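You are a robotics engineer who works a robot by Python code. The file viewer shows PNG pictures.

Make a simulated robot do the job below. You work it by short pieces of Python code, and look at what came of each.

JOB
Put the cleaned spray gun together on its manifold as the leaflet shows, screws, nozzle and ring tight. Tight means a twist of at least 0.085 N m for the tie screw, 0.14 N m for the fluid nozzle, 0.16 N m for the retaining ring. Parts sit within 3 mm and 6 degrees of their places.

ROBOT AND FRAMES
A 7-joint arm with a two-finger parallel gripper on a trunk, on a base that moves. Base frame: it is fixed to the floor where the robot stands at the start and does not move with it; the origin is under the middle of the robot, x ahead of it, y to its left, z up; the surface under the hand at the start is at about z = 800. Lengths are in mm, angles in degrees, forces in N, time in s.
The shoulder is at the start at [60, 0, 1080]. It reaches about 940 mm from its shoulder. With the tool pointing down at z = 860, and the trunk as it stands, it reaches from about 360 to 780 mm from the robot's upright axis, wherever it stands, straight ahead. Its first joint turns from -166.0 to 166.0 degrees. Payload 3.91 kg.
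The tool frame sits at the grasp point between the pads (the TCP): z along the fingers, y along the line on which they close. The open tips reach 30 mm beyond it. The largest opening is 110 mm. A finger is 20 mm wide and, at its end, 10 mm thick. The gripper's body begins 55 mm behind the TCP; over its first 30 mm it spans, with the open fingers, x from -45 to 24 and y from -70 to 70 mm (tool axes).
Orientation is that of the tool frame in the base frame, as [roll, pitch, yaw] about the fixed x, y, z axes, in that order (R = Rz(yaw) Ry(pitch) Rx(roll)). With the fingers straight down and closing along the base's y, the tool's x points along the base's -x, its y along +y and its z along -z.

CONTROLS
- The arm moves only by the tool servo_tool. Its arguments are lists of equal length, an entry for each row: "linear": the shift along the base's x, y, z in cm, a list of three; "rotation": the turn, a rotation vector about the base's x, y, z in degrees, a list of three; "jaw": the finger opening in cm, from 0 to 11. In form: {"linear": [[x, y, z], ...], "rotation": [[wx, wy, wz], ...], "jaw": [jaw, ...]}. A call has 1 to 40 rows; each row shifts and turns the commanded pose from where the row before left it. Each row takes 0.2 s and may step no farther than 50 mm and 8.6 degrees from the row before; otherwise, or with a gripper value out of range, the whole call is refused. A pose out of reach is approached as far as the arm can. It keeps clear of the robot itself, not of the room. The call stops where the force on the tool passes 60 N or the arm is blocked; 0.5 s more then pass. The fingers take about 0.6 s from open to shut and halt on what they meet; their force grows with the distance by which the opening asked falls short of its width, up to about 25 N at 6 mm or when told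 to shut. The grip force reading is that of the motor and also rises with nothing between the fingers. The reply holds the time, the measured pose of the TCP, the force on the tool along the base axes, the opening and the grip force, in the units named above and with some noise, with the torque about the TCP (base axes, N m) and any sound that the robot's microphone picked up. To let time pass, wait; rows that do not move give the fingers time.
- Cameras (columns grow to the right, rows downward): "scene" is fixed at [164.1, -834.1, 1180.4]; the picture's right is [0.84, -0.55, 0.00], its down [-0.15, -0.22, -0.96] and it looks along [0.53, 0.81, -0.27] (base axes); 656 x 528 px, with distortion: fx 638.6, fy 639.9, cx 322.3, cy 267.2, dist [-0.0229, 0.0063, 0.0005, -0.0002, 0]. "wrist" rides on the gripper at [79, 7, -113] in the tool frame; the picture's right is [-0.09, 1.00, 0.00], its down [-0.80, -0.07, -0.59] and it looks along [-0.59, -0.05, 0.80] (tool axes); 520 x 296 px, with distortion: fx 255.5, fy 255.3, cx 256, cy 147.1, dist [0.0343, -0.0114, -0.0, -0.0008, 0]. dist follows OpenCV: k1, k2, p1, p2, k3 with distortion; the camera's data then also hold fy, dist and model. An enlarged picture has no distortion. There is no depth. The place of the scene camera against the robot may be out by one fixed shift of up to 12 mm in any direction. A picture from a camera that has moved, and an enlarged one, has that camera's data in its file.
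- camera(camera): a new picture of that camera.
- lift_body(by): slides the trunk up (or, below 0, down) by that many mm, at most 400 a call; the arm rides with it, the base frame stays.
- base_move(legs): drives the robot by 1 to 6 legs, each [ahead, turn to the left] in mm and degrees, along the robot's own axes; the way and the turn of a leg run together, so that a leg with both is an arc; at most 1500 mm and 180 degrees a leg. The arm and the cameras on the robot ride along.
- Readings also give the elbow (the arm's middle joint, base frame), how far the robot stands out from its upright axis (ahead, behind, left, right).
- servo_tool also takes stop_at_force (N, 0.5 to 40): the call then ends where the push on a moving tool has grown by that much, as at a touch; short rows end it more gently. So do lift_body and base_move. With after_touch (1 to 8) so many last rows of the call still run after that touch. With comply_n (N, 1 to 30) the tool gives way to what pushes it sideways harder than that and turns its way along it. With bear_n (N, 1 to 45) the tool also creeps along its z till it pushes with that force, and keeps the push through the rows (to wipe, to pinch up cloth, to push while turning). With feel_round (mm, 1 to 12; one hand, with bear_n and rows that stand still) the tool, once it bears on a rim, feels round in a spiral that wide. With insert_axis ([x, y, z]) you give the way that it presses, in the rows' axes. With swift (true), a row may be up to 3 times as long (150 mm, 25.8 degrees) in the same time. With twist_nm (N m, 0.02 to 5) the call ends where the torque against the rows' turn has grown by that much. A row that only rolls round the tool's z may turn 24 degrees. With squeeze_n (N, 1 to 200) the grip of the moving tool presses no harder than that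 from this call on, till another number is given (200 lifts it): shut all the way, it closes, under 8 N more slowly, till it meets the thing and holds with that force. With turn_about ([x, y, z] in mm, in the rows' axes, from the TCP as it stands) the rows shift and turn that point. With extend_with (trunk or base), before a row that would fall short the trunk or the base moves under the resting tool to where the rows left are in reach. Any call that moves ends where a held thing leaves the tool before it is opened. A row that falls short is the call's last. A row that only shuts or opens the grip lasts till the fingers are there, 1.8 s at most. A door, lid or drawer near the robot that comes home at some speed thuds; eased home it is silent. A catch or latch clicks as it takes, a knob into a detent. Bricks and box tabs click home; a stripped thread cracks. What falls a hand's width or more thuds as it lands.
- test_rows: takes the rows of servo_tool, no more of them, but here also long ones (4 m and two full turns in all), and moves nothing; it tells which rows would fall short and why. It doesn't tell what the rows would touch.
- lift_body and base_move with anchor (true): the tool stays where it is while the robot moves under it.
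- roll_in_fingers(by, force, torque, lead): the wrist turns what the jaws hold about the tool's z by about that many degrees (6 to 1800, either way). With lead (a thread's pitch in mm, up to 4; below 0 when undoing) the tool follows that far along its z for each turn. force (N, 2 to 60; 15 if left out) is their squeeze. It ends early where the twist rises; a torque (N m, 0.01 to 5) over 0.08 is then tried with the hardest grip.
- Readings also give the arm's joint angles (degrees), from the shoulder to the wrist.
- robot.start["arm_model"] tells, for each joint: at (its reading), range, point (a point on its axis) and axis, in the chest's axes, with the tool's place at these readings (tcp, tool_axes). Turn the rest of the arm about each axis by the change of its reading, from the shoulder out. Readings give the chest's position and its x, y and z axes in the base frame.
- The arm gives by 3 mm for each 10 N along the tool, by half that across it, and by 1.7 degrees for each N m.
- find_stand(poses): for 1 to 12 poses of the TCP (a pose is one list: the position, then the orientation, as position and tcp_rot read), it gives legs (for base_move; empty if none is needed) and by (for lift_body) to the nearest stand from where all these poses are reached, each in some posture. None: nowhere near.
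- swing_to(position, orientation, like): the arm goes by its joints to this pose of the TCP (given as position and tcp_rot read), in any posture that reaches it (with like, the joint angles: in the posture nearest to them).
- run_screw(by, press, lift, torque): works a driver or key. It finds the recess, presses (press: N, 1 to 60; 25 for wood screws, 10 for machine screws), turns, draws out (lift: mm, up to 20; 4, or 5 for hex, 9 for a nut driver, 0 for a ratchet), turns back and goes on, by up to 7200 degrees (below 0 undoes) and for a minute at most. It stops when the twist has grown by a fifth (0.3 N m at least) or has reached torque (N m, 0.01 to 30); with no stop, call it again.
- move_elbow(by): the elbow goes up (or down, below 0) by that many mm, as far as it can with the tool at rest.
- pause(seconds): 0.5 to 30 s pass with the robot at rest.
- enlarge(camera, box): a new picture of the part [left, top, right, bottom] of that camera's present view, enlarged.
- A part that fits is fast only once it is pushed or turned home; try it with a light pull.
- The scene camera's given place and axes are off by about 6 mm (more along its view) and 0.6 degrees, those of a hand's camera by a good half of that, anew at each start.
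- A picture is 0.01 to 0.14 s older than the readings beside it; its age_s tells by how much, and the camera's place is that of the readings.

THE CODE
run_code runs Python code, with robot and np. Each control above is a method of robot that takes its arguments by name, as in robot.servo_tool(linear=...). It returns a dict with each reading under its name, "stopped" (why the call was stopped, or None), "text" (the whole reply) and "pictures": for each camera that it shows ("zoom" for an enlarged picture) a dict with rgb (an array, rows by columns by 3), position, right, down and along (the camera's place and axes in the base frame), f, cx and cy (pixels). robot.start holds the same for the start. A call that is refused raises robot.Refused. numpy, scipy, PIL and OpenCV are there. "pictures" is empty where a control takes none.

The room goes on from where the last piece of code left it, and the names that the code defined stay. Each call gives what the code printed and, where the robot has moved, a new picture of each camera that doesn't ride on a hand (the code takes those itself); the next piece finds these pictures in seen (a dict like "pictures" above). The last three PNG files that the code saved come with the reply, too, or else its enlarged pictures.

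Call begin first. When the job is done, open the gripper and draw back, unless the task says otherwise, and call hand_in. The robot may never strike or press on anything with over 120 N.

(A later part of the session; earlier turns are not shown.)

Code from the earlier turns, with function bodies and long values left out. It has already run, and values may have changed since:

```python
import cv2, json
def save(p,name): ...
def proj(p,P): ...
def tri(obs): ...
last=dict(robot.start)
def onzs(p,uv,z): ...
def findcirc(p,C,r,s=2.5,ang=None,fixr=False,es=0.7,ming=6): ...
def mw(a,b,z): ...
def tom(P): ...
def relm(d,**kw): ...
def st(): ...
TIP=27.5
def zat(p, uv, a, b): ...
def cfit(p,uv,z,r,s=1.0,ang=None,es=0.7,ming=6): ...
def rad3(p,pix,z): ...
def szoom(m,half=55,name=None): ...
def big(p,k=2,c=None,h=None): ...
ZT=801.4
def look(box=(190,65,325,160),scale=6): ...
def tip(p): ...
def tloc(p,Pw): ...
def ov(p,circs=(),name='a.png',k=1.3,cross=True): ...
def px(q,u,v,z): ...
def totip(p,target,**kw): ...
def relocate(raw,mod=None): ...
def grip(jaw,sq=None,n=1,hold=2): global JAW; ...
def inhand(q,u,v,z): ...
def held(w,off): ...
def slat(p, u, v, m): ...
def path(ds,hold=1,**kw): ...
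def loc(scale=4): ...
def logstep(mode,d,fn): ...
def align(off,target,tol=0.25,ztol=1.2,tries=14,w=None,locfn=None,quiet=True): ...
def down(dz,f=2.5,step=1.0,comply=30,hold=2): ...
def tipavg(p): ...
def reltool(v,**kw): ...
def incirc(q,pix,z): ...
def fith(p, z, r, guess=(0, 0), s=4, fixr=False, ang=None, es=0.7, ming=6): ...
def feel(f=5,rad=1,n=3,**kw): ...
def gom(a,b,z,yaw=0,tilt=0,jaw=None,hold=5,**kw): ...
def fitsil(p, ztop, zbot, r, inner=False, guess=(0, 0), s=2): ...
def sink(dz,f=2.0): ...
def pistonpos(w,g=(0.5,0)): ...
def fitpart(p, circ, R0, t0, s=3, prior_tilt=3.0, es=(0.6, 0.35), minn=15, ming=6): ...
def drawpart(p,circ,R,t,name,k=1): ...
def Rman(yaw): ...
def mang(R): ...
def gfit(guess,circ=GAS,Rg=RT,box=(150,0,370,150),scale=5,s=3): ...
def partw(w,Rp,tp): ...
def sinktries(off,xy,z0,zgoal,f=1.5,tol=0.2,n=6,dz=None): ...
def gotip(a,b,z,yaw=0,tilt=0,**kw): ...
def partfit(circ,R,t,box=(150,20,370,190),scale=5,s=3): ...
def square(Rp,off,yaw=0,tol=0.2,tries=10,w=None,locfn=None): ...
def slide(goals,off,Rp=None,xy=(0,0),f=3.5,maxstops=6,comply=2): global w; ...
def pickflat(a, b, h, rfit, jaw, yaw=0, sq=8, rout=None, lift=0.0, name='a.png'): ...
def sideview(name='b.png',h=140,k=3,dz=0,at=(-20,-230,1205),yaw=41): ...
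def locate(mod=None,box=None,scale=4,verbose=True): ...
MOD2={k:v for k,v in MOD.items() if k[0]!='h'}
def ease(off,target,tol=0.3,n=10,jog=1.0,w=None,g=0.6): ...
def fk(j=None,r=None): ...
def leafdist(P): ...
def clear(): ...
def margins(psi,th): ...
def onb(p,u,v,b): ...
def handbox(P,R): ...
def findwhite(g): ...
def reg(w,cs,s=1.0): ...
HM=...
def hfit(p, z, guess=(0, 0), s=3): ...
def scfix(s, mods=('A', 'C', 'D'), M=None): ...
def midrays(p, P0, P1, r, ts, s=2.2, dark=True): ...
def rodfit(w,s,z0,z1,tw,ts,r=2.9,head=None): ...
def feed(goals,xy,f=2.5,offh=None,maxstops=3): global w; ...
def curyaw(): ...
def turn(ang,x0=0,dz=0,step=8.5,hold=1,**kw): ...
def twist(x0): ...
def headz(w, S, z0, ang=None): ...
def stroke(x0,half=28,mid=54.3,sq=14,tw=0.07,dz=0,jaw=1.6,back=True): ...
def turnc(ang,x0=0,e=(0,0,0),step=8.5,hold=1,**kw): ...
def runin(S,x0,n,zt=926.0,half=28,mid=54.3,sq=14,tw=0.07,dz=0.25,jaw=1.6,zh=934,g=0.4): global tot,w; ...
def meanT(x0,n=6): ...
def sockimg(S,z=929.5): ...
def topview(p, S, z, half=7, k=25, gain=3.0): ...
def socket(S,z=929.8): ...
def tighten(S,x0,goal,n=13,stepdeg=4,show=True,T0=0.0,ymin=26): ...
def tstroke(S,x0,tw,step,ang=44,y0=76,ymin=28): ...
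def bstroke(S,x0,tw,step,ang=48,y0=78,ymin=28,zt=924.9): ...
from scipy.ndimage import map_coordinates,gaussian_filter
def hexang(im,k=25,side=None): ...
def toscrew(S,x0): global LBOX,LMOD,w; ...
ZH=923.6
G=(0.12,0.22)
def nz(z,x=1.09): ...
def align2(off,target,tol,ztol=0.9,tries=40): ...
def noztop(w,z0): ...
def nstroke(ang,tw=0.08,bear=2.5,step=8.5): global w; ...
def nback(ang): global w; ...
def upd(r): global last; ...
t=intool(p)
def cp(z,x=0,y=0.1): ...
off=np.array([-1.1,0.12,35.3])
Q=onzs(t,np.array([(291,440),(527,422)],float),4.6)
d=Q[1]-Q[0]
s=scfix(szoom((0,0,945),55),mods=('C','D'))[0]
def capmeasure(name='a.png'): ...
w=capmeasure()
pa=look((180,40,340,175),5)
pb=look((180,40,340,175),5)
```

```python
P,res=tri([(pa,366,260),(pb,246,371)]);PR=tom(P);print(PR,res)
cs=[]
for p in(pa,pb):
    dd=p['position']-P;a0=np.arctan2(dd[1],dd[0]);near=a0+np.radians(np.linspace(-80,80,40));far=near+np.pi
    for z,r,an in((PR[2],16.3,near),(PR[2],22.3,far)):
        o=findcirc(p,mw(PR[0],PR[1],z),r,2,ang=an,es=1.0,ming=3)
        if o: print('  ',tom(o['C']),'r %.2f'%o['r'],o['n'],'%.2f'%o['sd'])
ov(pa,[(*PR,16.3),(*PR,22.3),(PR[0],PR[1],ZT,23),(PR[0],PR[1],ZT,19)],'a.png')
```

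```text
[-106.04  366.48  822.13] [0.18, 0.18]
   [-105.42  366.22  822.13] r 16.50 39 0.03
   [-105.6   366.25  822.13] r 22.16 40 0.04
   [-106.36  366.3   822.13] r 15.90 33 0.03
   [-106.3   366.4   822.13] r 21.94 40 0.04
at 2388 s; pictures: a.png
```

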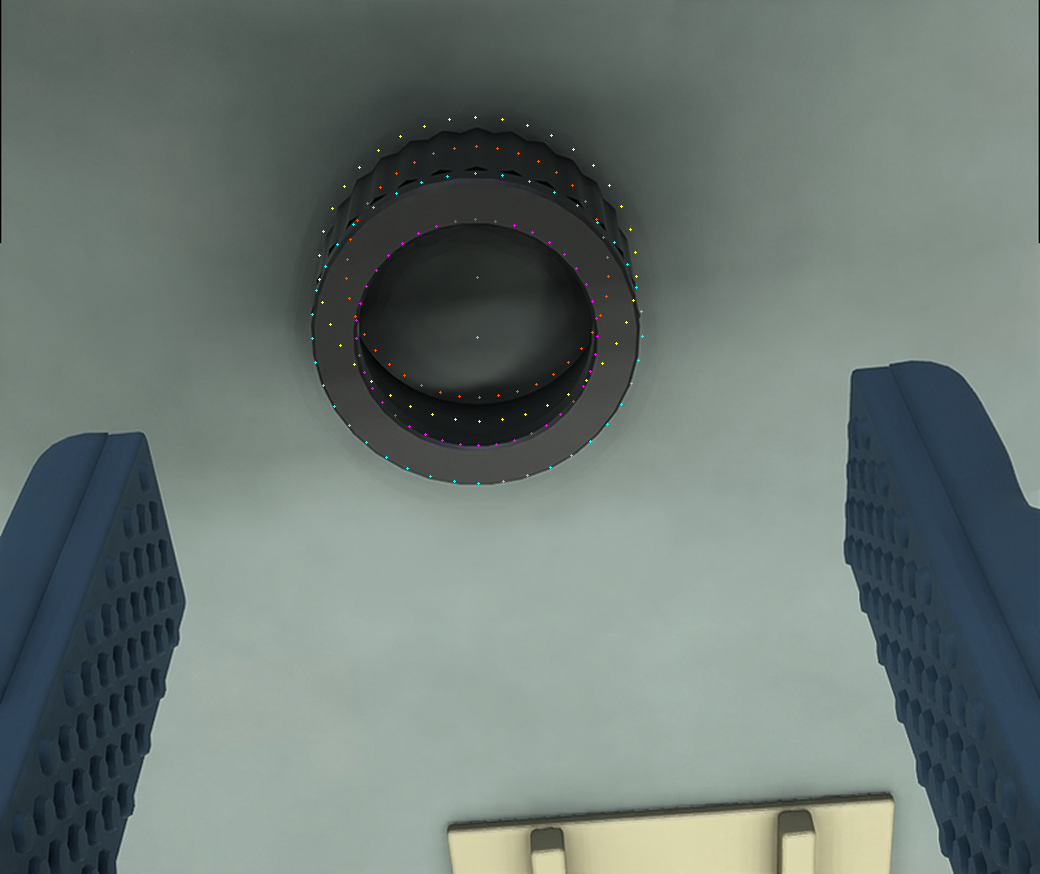

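```python
FARH=np.radians(np.linspace(100,260,50));NEARH=np.radians(np.linspace(-75,75,50))
def ringfit(p,z,guess=(0,0),s=4):
    a=fith(p,z,22.05,guess=guess,s=s,ang=FARH,ming=3);b=fith(p,z,16.3,guess=a[:2],s=0.5,ang=NEARH,ming=2);return a,b
gom(-106,366.3,900,0,0,jaw=6.0,hold=0);gom(-106,366.3,822+TIP+10,0,0,step=12)
p=look((180,50,340,180));zt=tipavg(p)[2];f,g=ringfit(p,TIP+zt-821);print(zt,f,g)
reltool([f[0],f[1],zt-822],hold=4,step=5,stop_at_force=3);p=look((180,50,340,180));zt=tipavg(p)[2];f,g=ringfit(p,TIP+zt-821);print(zt,f,g)
reltool([f[0]*.8,f[1]*.8,zt-ZT-4.5],hold=4,step=4,stop_at_force=3)
sink(8,2.5);upd(robot.pause(seconds=0.5));p=look((170,60,350,195));print(tipavg(p));st()
for h in (17,18,19,20): print(h,*ringfit(p,TIP-h))
save(p,'a.png')
```

```text
830.5707178353396 [-0.48 -0.51 37.07 22.28 50.    0.04] [-0.55 -0.57 37.07 16.55 48.    0.03]
822.0660128238371 [-0.39 -0.08 28.57 22.28 50.    0.04] [-0.44 -0.14 28.57 16.58 46.    0.03]
STOPPED the force on the tool changed by as much as was asked; the commanded pose is now
[-105.05  366.76  802.18]
t 2396.9 m [-104.94  367.82  830.  ] ypr [-0.14 -0.4  -0.1 ] F [0.2, -0.1, 0.9] [0.24, -0.07, 0.82] T [0.02, 0.01, -0.01] w 59.6 g 0.1 
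17 [-1.06 -1.66 10.5  22.54 50.    0.04] [-1.26 -1.74 10.5  16.76 39.    0.04]
18 [-0.43 -1.6   9.5  22.36 50.    0.03] [-0.62 -1.67  9.5  16.63 40.    0.05]
19 [ 0.22 -1.54  8.5  22.18 50.    0.03] [ 0.01 -1.6   8.5  16.51 40.    0.05]
20 [ 0.85 -1.48  7.5  22.   50.    0.03] [ 0.65 -1.54  7.5  16.38 40.    0.05]
at 2397 s; pictures: scene, a.png
```

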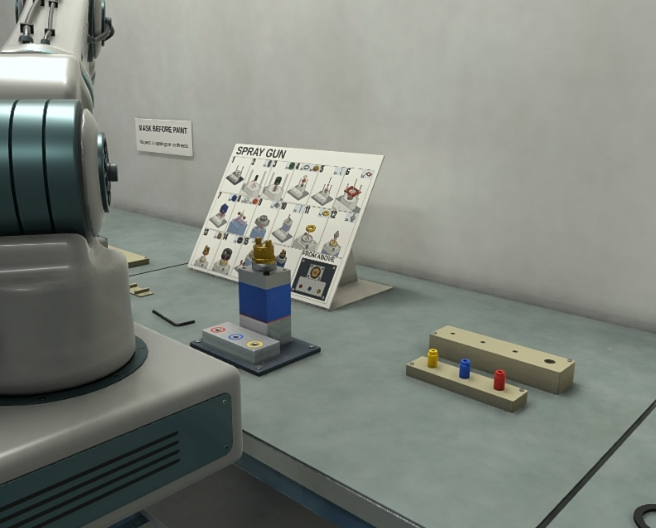

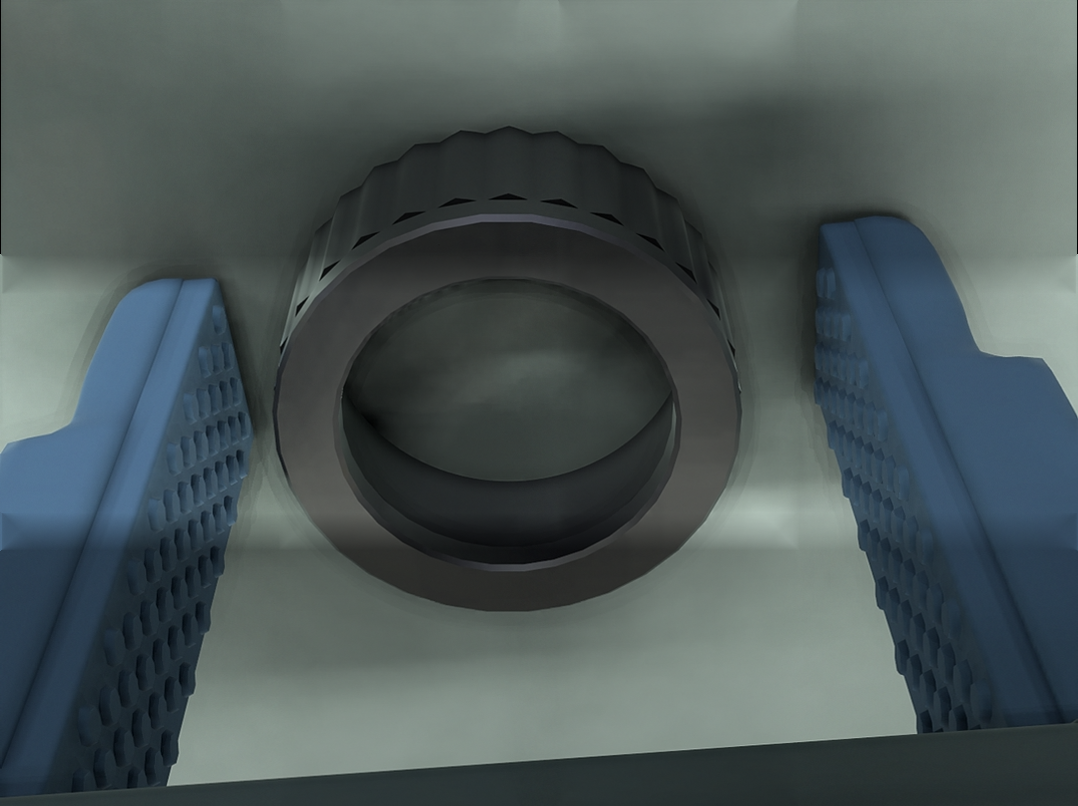

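```python
upd(robot.lift_body(by=3));path([(0,-1.5,4)],hold=3)
for i in range(4):
    p=look((170,60,350,195));zt=tipavg(p)[2]-0.6;f,g=ringfit(p,TIP+zt-ZT-18.5);print(zt,f)
    if abs(f[0])<0.7 and abs(f[1])<0.7: break
    path([(-f[0]*0.6,f[1]*0.6,2.5),(0,0,-2.5+(ZT+7-zt)*0.5)],hold=3,stop_at_force=3)
grip(5.0,hold=0);grip(0,sq=15,hold=3);st()
relm((0,0,25),step=8,hold=1,stop_at_force=6);relm((0,0,190),step=30,hold=0)
gom(0,0.2,1050,0,0,hold=1);gom(0,0.2,1014,0,0,step=8);st()
LMOD={**MOD2,**{k:HM[k] for k in 'CD'}};LBOX=(165,0,355,175);w=loc(5);print(list(w['obs']))
p=look((170,60,350,195))
for z in (15,16,17,18): print(z,*ringfit(p,z))
def cp(z,x=0,y=0.0): return held(w,np.array([x,y,z]))
tp=cp(34.5);s=scfix(szoom(cp(45),58),mods=('C','D'))[0]
ov(big(s,3.5,cp(32),150),[(*cp(16),22.28),(*tp,22.28)],'b.png',k=1);save(p,'a.png');print(tp)
```

```text
809.4263858573041 [-0.81 -0.22 17.03 22.36 50.    0.04]
808.0900283069392 [-0.23 -0.09 15.69 22.45 50.    0.04]
t 2401.5 m [-104.69  366.32  836.8 ] ypr [-0.14 -0.4  -0.2 ] F [0.0, 0.1, 0.8] [-0.09, -0.1, 0.43] T [-0.01, 0.01, -0.04] w 44.1 g 14.0 
t 2409.3 m [  -2.82   -1.81 1017.2 ] ypr [-0.04  0.3  -0.1 ] F [0.7, -0.3, -0.1] [-0.07, 0.12, -0.32] T [-0.01, -0.01, -0.02] w 44.1 g 14.1 
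['rv3', 'rv4', 'C']
15 [ 0.57  0.14 15.   22.13 47.    0.04] [ 0.81  0.07 15.   15.97 47.    0.03]
16 [-0.05  0.1  16.   22.29 47.    0.04] [ 0.19  0.02 16.   16.1  47.    0.03]
17 [-0.68  0.05 17.   22.45 47.    0.04] [-0.4  -0.03 17.   16.21 47.    0.03]
18 [-1.29  0.01 18.   22.62 47.    0.04] [-1.   -0.07 18.   16.33 47.    0.03]
[ -2.64  -2.36 981.72]
at 2409 s; pictures: scene, b.png, a.png
```

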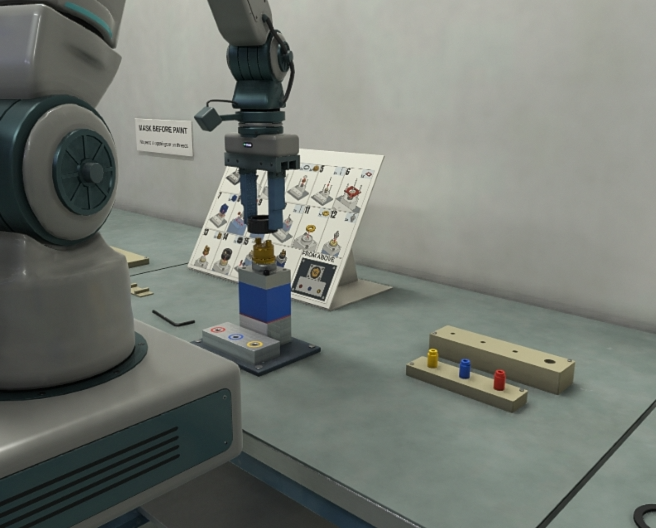

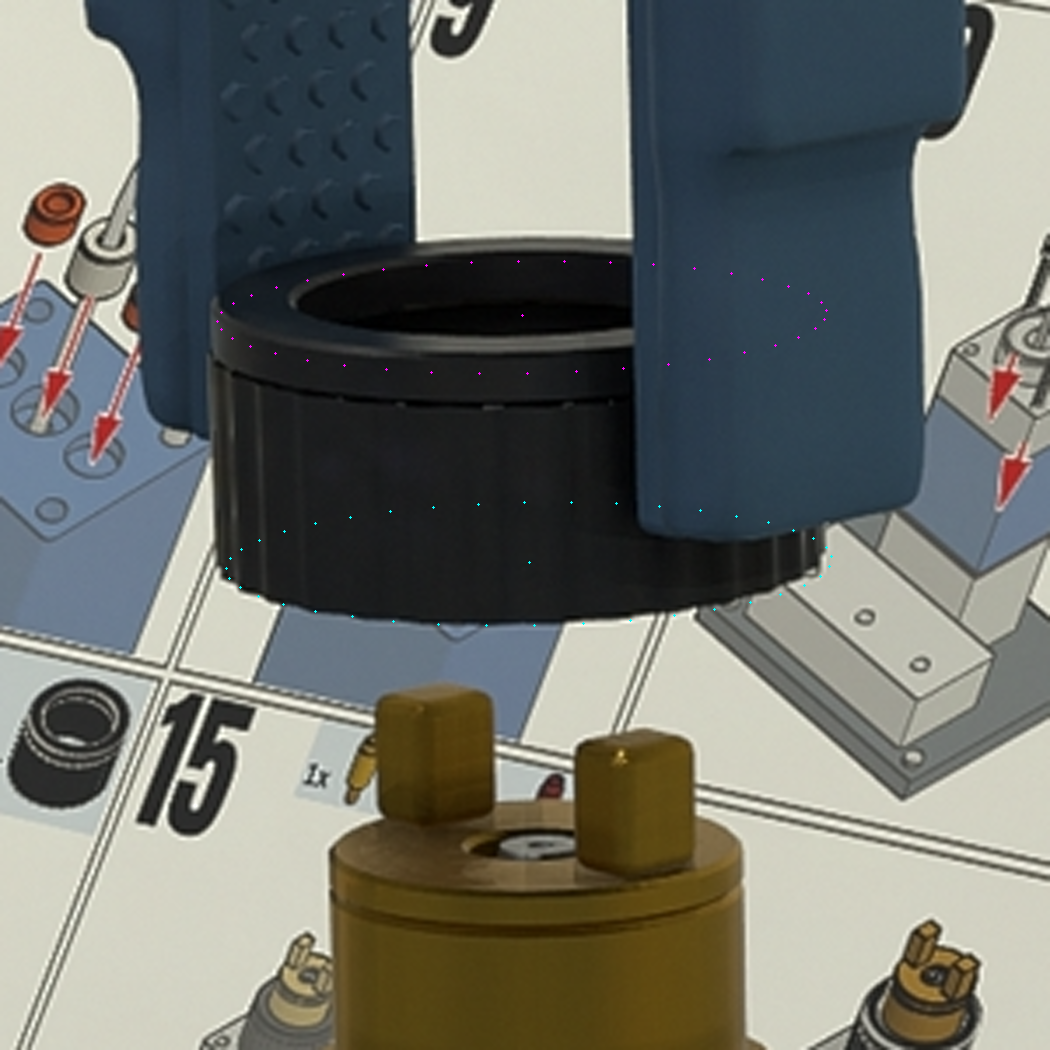

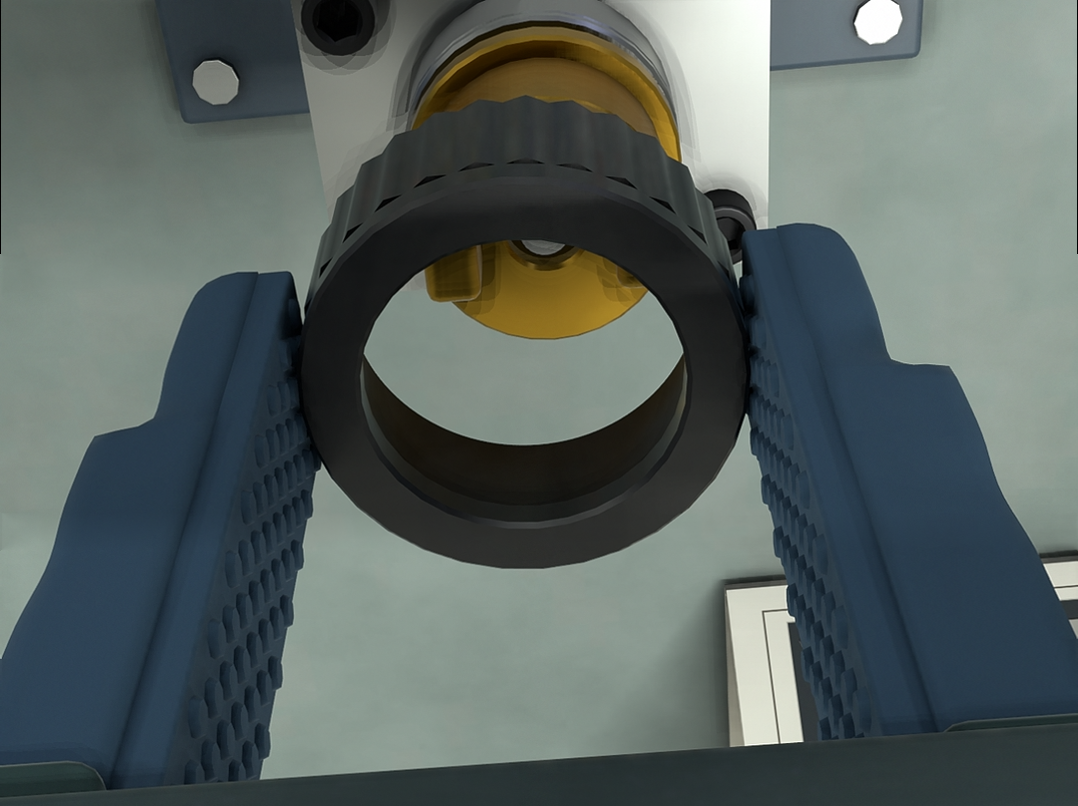

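```python
off=np.array([0.9,0.12,34.2])
w=align2(off,(*G,973),0.7,ztol=1.5)
r=sink(held(w,off)[2]-957,1.5);w=loc();print(held(w,off),list(w['obs']))
w=align2(off,(0.05,0.3,956),0.4)
r=sink(held(w,off)[2]-945.5,1.5);w=loc();print(held(w,off),list(w['obs']));st()
s=scfix(szoom((0,0,950),58),mods=('C','D'))[0];tp=held(w,off);ov(big(s,3.5,(0,0,950),150),[(*tp,22.3),(*G,ZH+12,18)],'b.png',k=1);save(w,'a.png')
```

```text
aligned after 2 err [ 0.1   0.51 -0.  ] feat 3
[ -0.2   -0.83 956.89] ['rv3', 'rv4', 'C']
aligned after 3 err [-0.28  0.24 -0.29] feat 3
[  0.35   0.59 946.1 ] ['rv3', 'rv4', 'C']
t 2417.0 m [  1.12   0.82 981.2 ] ypr [ 0.06  0.3  -0.1 ] F [-0.1, -0.2, -0.5]  T [0.01, 0.01, 0.0] w 44.1 g 14.5
at 2417 s; pictures: scene, b.png, a.png
```

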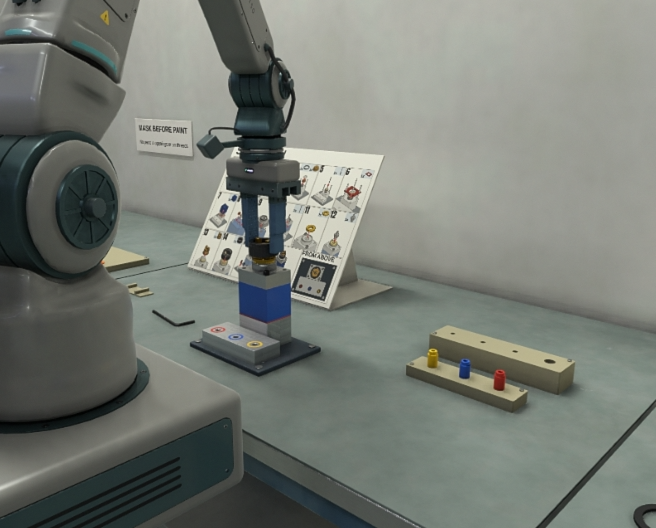

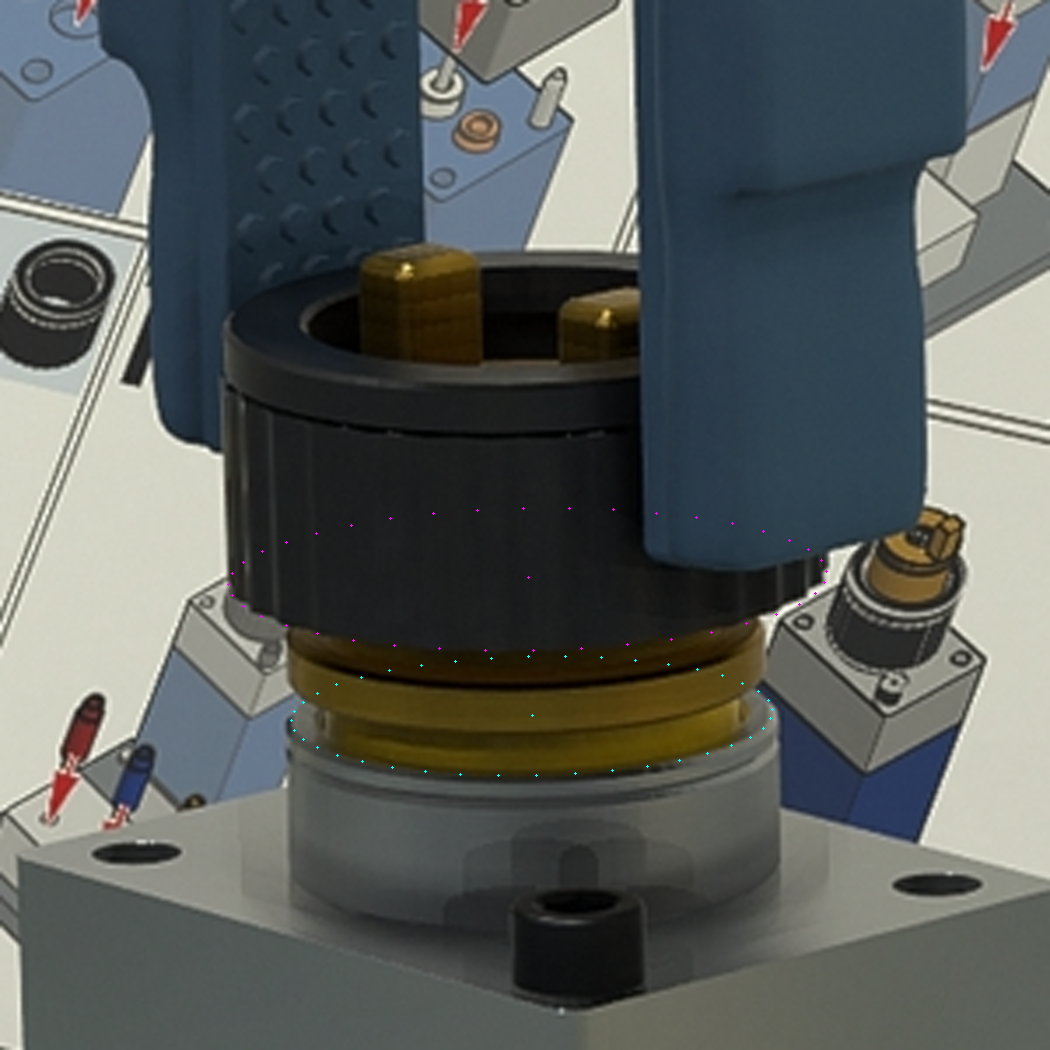

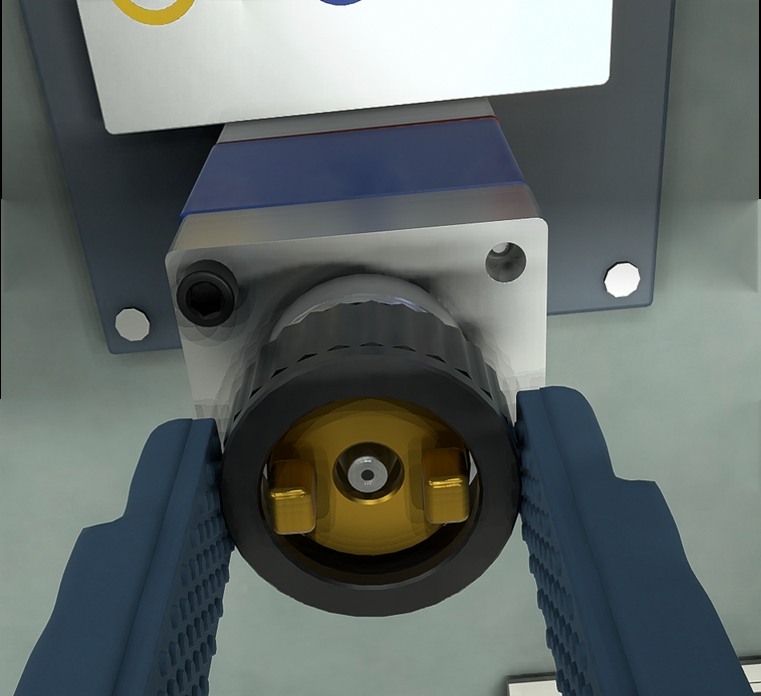

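```python
w=align2(off,(-0.02,0.2,944.8),0.25)
r=sink(held(w,off)[2]-926,2.0);upd(robot.pause(seconds=0.5));w=loc();print(held(w,off),list(w['obs']));st()
s=scfix(szoom((0,0,950),58),mods=('C','D'))[0];save(big(s,3.5,(0,0,945),150),'b.png');save(w,'a.png')
```

```text
aligned after 17 err [-0.23  0.07  0.31] feat 3
STOPPED the force on the tool changed by as much as was asked; the commanded pose is now
[  0.23   0.23 931.29] ['rv3', 'rv4', 'C']
t 2434.7 m [  1.22   0.8  966.1 ] ypr [ 0.06  0.3  -0.1 ] F [0.0, -0.3, -0.8] [-0.27, 0.2, 0.53] T [-0.05, -0.01, -0.01] w 44.1 g 14.0
at 2435 s; pictures: scene, b.png, a.png
```

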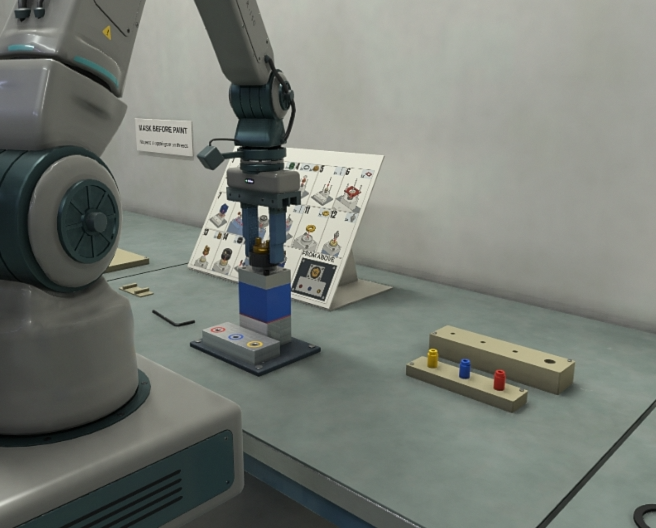

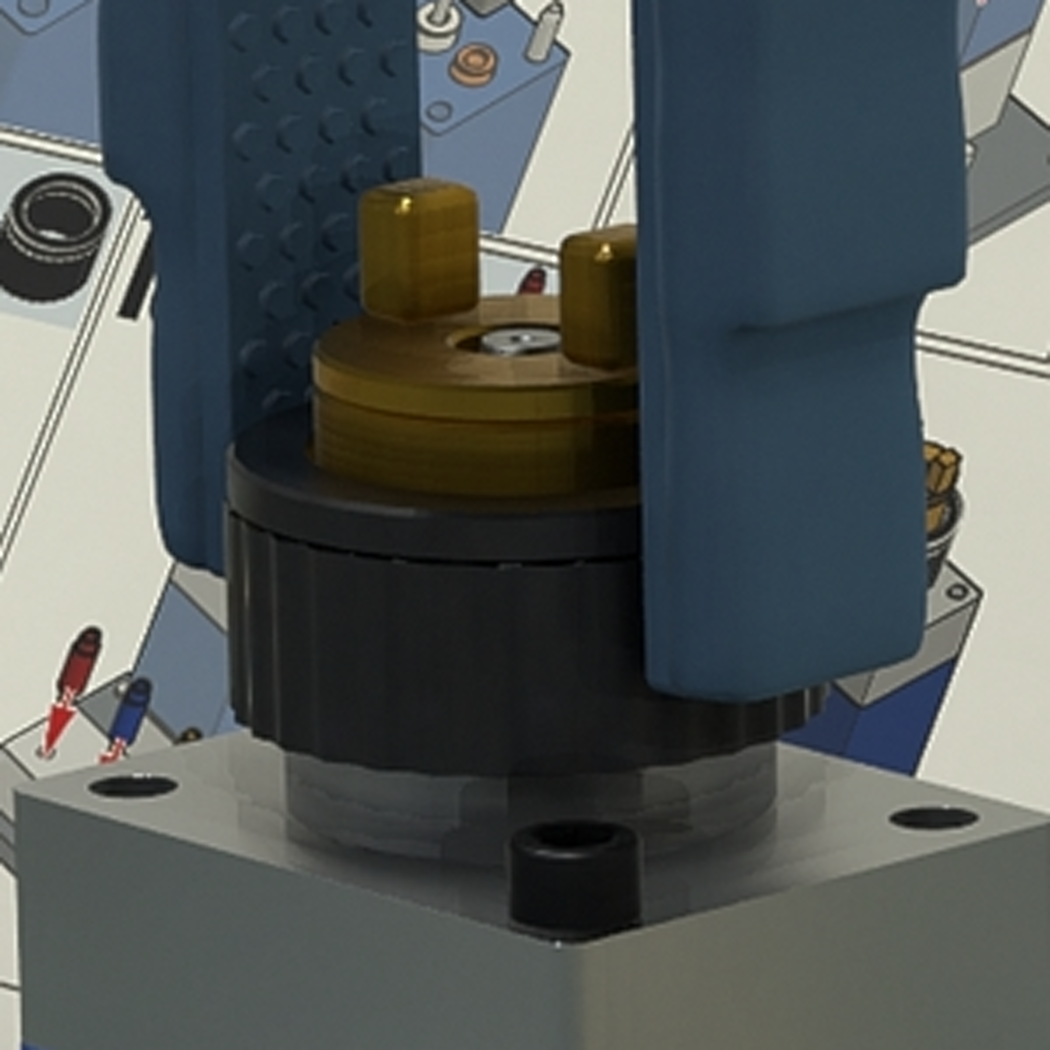

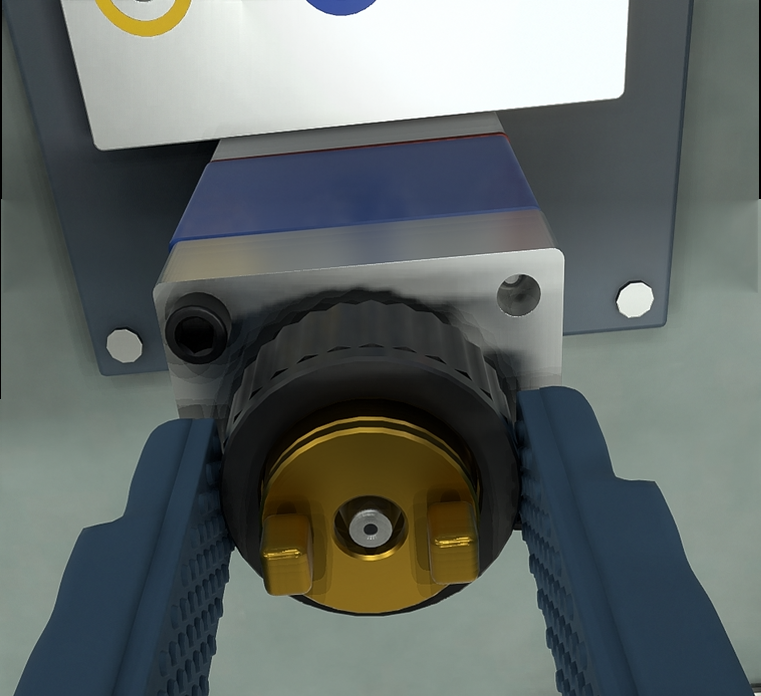

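```python
LBOX=(150,0,370,178)
for k in range(2):
    r=turnc(-30,0.9,step=5,hold=1,bear_n=3,twist_nm=0.08);w=loc();print(curyaw(),held(w,off),last['force'],last['ft_torque'],last['width'],r['stopped'],list(w['obs']))
    if r['stopped']: break
s=scfix(szoom((0,0,950),58),mods=('C','D'))[0];save(big(s,3.5,(0,0,945),150),'b.png');save(topview(w,G,969.5,half=25,k=16,gain=1.0),'a.png')
```

```text
-29.841459045998363 [  0.17   0.16 931.31] [-0.3, -0.2, 3.1] [-0.03, 0.02, 0.03] 44.1 None ['yo', 'bo', 'yi', 'bi', 'rv1', 'rv4', 'C']
-60.04145904599832 [  0.07   0.18 931.43] [-0.1, -1.0, 2.7] [-0.04, 0.03, 0.04] 44.1 None ['yo', 'bo', 'yi', 'bi', 'rv1', 'C']
at 2438 s; pictures: scene, b.png, a.png
```

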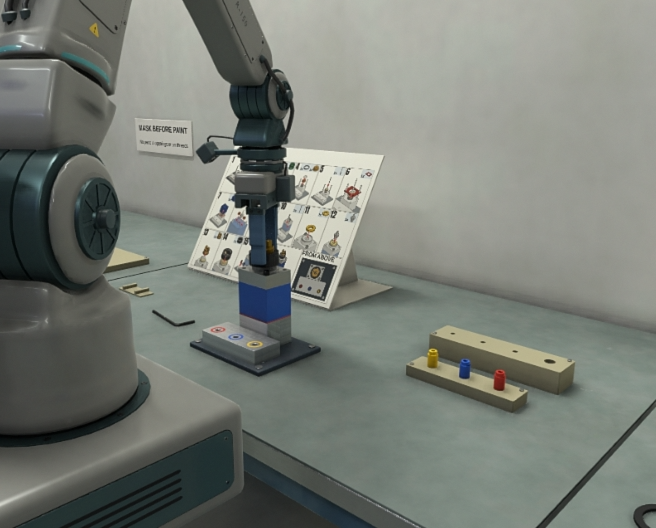

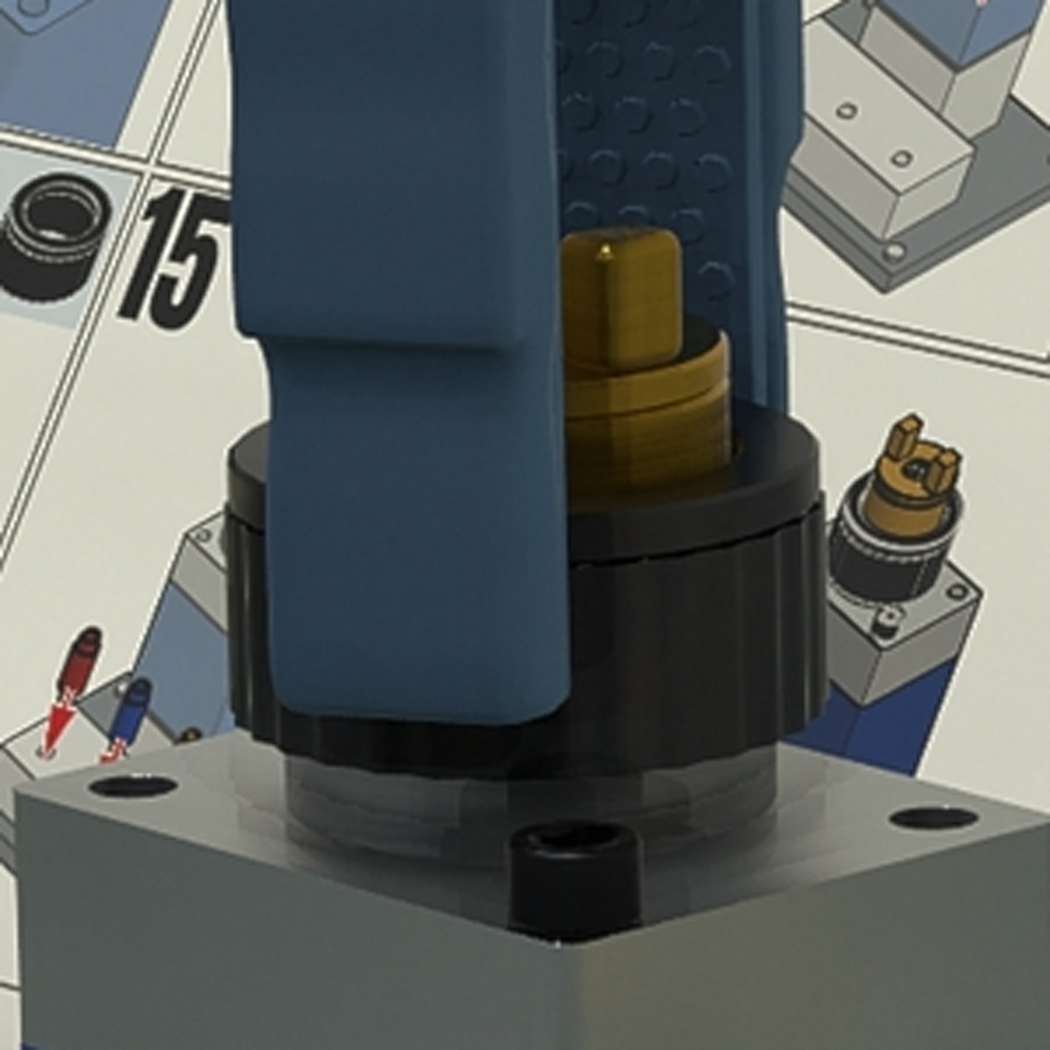

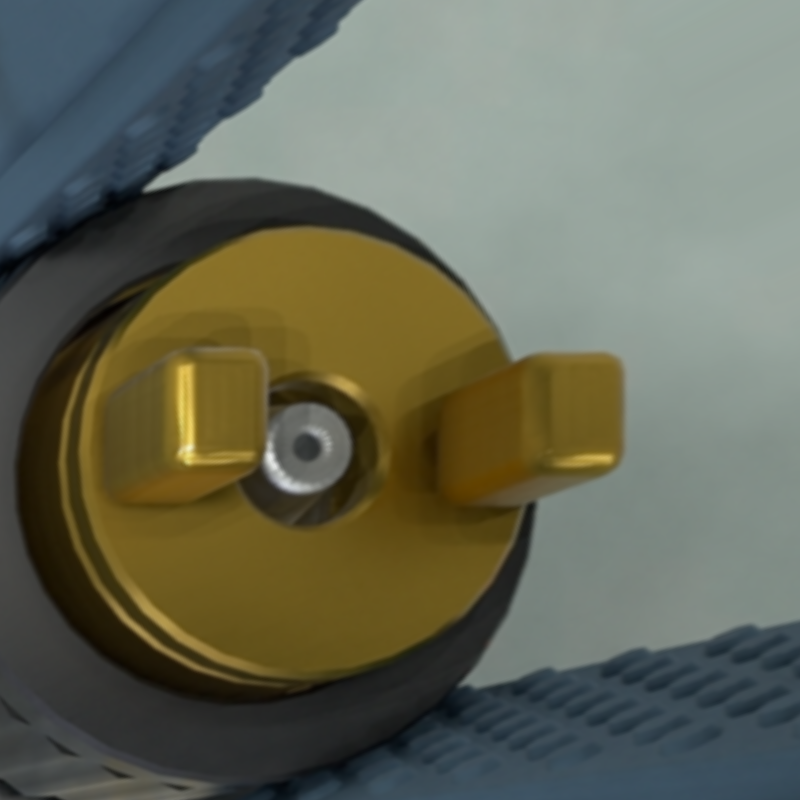

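```python
def hornimg(w): return topview(w,G,969.5,half=18,k=12,gain=1.0)
HREF=hornimg(w)
def hornang(w,ref=None):
    ref=HREF if ref is None else ref
    im=hornimg(w);gr=lambda I: np.hypot(*np.gradient(gaussian_filter(I.astype(float).sum(2),1.2)))
    a=gr(ref);b=gr(im);n=a.shape[0];yy,xx=np.mgrid[:n,:n];X=(xx-n/2)/12;Y=(yy-n/2)/12
    mask=(abs(abs(X)-11)<4.0)&(abs(Y-0.2)<4.3);best=[]
    for th in np.arange(-30,30.1,0.5):
        M=cv2.getRotationMatrix2D((n/2,n/2),-th,1);br=cv2.warpAffine(b,M,(n,n));best.append((np.corrcoef(np.sqrt(a[mask]),np.sqrt(br[mask]))[0,1],th))
    c_,th=max(best);return round(th-0.6,1),round(c_,2)
def ringtop(w,z0):
    d=w['position']-mw(*G,z0);a0=np.arctan2(d[1],d[0])
    an=a0+np.radians(np.r_[np.linspace(-50,50,40)])
    o_=findcirc(w,mw(*G,z0),16.0,1.5,ang=an,fixr=True,ming=3)
    return None if o_ is None else zat(w,proj(w,o_['C']),*G)
o=np.array([0,0,TIP]);rt=ringtop(w,951);print(rt,hornang(w));rtop=rt[0]
def rback(ang,zt):
    global w
    grip(5.3,hold=1);r=turnc(ang,0,(0,0,0.4),step=8.5,hold=2,stop_at_force=4);assert not r['stopped']
    w=align(o,(*G,zt),tol=0.5,ztol=0.9,tries=10)
def rstroke(ang,tw=0.07,bear=2.0,step=8.5):
    global w,rtop
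    grip(0,sq=15,hold=1);y0=curyaw();wd=last['width']
    r=turnc(-ang,0,step=step,hold=1,bear_n=bear,twist_nm=tw);y1=curyaw();F=last['force'];T=last['ft_torque'];w=loc();rt=ringtop(w,rtop-0.5)
    if rt and abs(rt[1])<0.5: rtop=rt[0]
    print('turned %.0f'%((y0-y1)%360),'w',wd,'F',F,'T',T,held(w,o),'top',rt,'horn',hornang(w),r['stopped']);return r
for k in range(3):
    rback(120-curyaw(),max(rtop-13,933));r=rstroke(180)
    if r['stopped']: break
s=scfix(szoom((0,0,950),58),mods=('C','D'))[0];save(big(s,3.5,(0,0,945),150),'b.png');save(topview(w,G,969.5,half=25,k=16,gain=1.0),'a.png')
```

```text
(np.float64(950.54), -0.11) (np.float64(-0.6), np.float64(1.0))
aligned after 10 err [-0.23  0.81 -0.8 ] feat 8
turned 180 w 44.3 F [-2.6, 4.7, 2.4] T [0.03, 0.05, 0.0] [ -0.42   0.78 937.52] top (np.float64(949.7), -0.13) horn (np.float64(-0.6), np.float64(0.94)) None
aligned after 1 err [0.18 0.46 0.42] feat 7
turned 180 w 44.3 F [0.2, 4.5, 2.1] T [-0.03, 0.02, 0.01] [ -0.16   0.35 935.51] top (np.float64(948.99), -0.12) horn (np.float64(-0.6), np.float64(0.95)) None
aligned after 4 err [0.08 0.07 0.44] feat 7
turned 180 w 44.5 F [2.4, 2.4, 3.0] T [-0.04, 0.0, 0.08] [ -0.02   0.13 934.68] top (np.float64(948.25), -0.09) horn (np.float64(-0.6), np.float64(0.9)) None
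at 2490 s; pictures: scene, b.png, a.png
```

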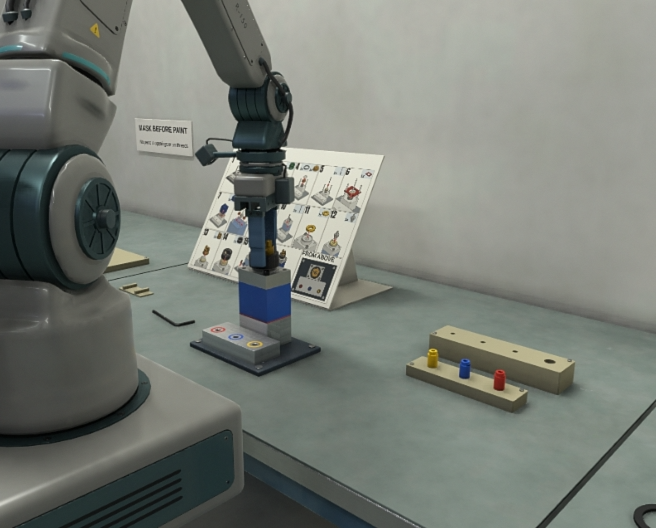

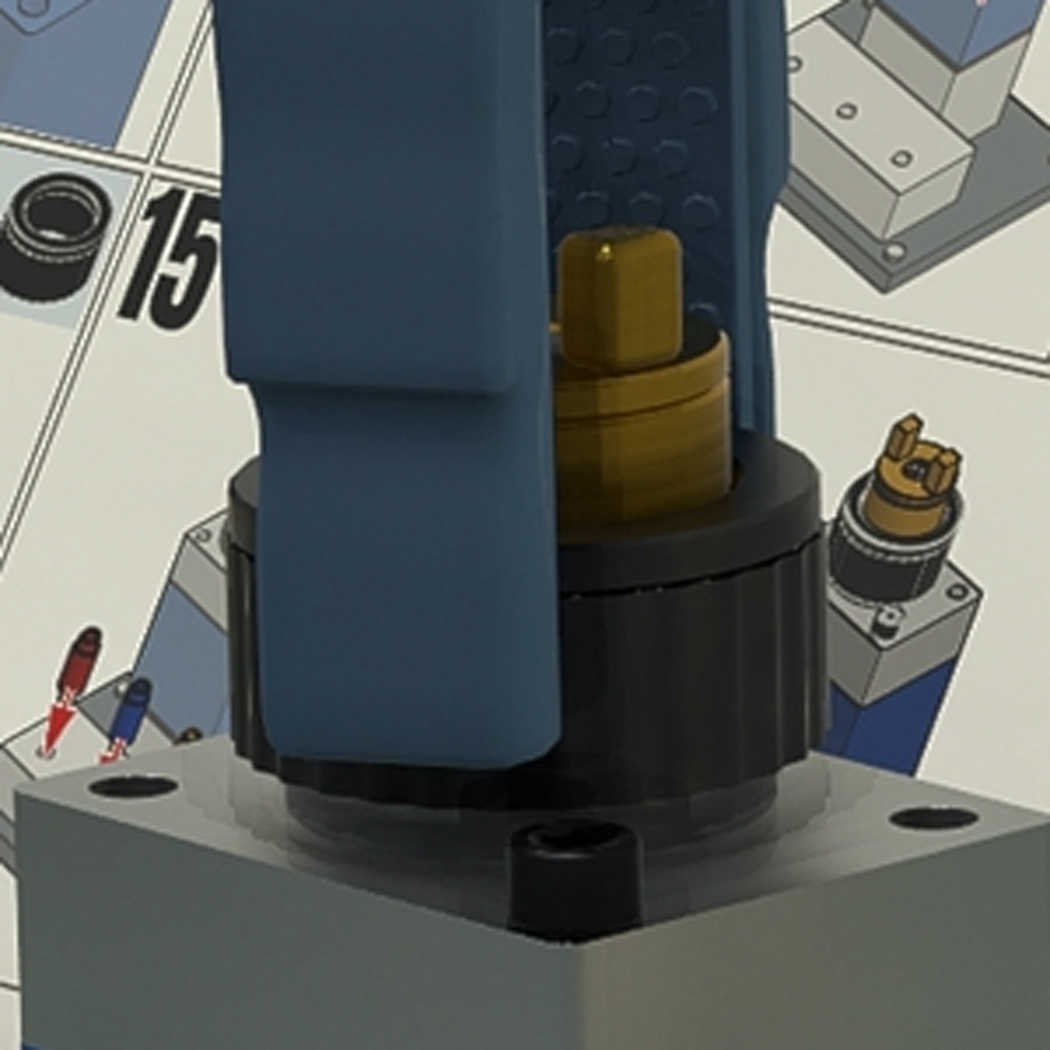

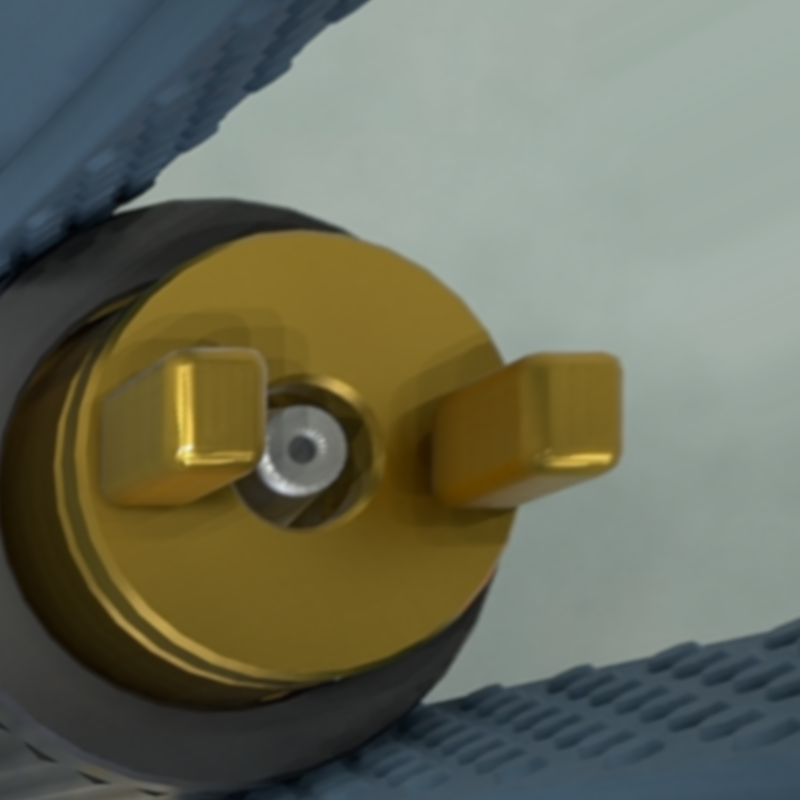

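```python
for k in range(10):
    ang=180 if rtop>947.2 else 90
    rback(-60+ang-curyaw(),max(rtop-13,933));r=rstroke(ang,step=8.5 if ang>100 else 5)
    if r['stopped'] or abs(hornang(w)[0]+0.6)>1.1: break
st();s=scfix(szoom((0,0,950),58),mods=('C','D'))[0];save(big(s,3.5,(0,0,945),150),'b.png');save(topview(w,G,969.5,half=25,k=16,gain=1.0),'a.png')
```

```text
aligned after 2 err [-0.17  0.26 -0.58] feat 7
turned 180 w 44.4 F [-2.4, 0.9, 2.6] T [-0.06, 0.0, 0.04] [ -0.17   0.36 935.11] top (np.float64(947.53), -0.07) horn (np.float64(-0.6), np.float64(0.94)) None
aligned after 0 err [-0.42  0.16 -0.17] feat 7
turned 180 w 44.2 F [-0.2, 3.0, 2.5] T [-0.02, 0.02, 0.04] [ -0.11   0.35 933.84] top (np.float64(946.72), -0.08) horn (np.float64(-0.6), np.float64(0.89)) None
aligned after 4 err [0.1  0.42 0.57] feat 5
turned 90 w 44.2 F [-0.7, -0.1, 2.7] T [0.01, 0.04, 0.05] [ -0.04   0.26 932.77] top (np.float64(946.26), -0.07) horn (np.float64(-0.6), np.float64(0.87)) None
aligned after 3 err [-0.23  0.07  0.24] feat 4
turned 7 w 44.4 F [0.1, -1.6, 0.6] T [0.0, -0.01, -0.06] [  0.45   0.27 932.75] top (np.float64(946.34), 0.05) horn (np.float64(-0.1), np.float64(0.37)) stopped in row 3: the torque grew by the amount asked; the commanded pose is now the measured one
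t 2539.4 m [  1.29   1.09 961.  ] ypr [22.26  0.3  -0.1 ] F [0.1, -1.6, 0.6]  T [0.0, -0.01, -0.06] w 44.4 g 14.3 stopped in row 3: the torque grew by the amount asked; the commanded pose is now the measured one
at 2539 s; pictures: scene, b.png, a.png
```

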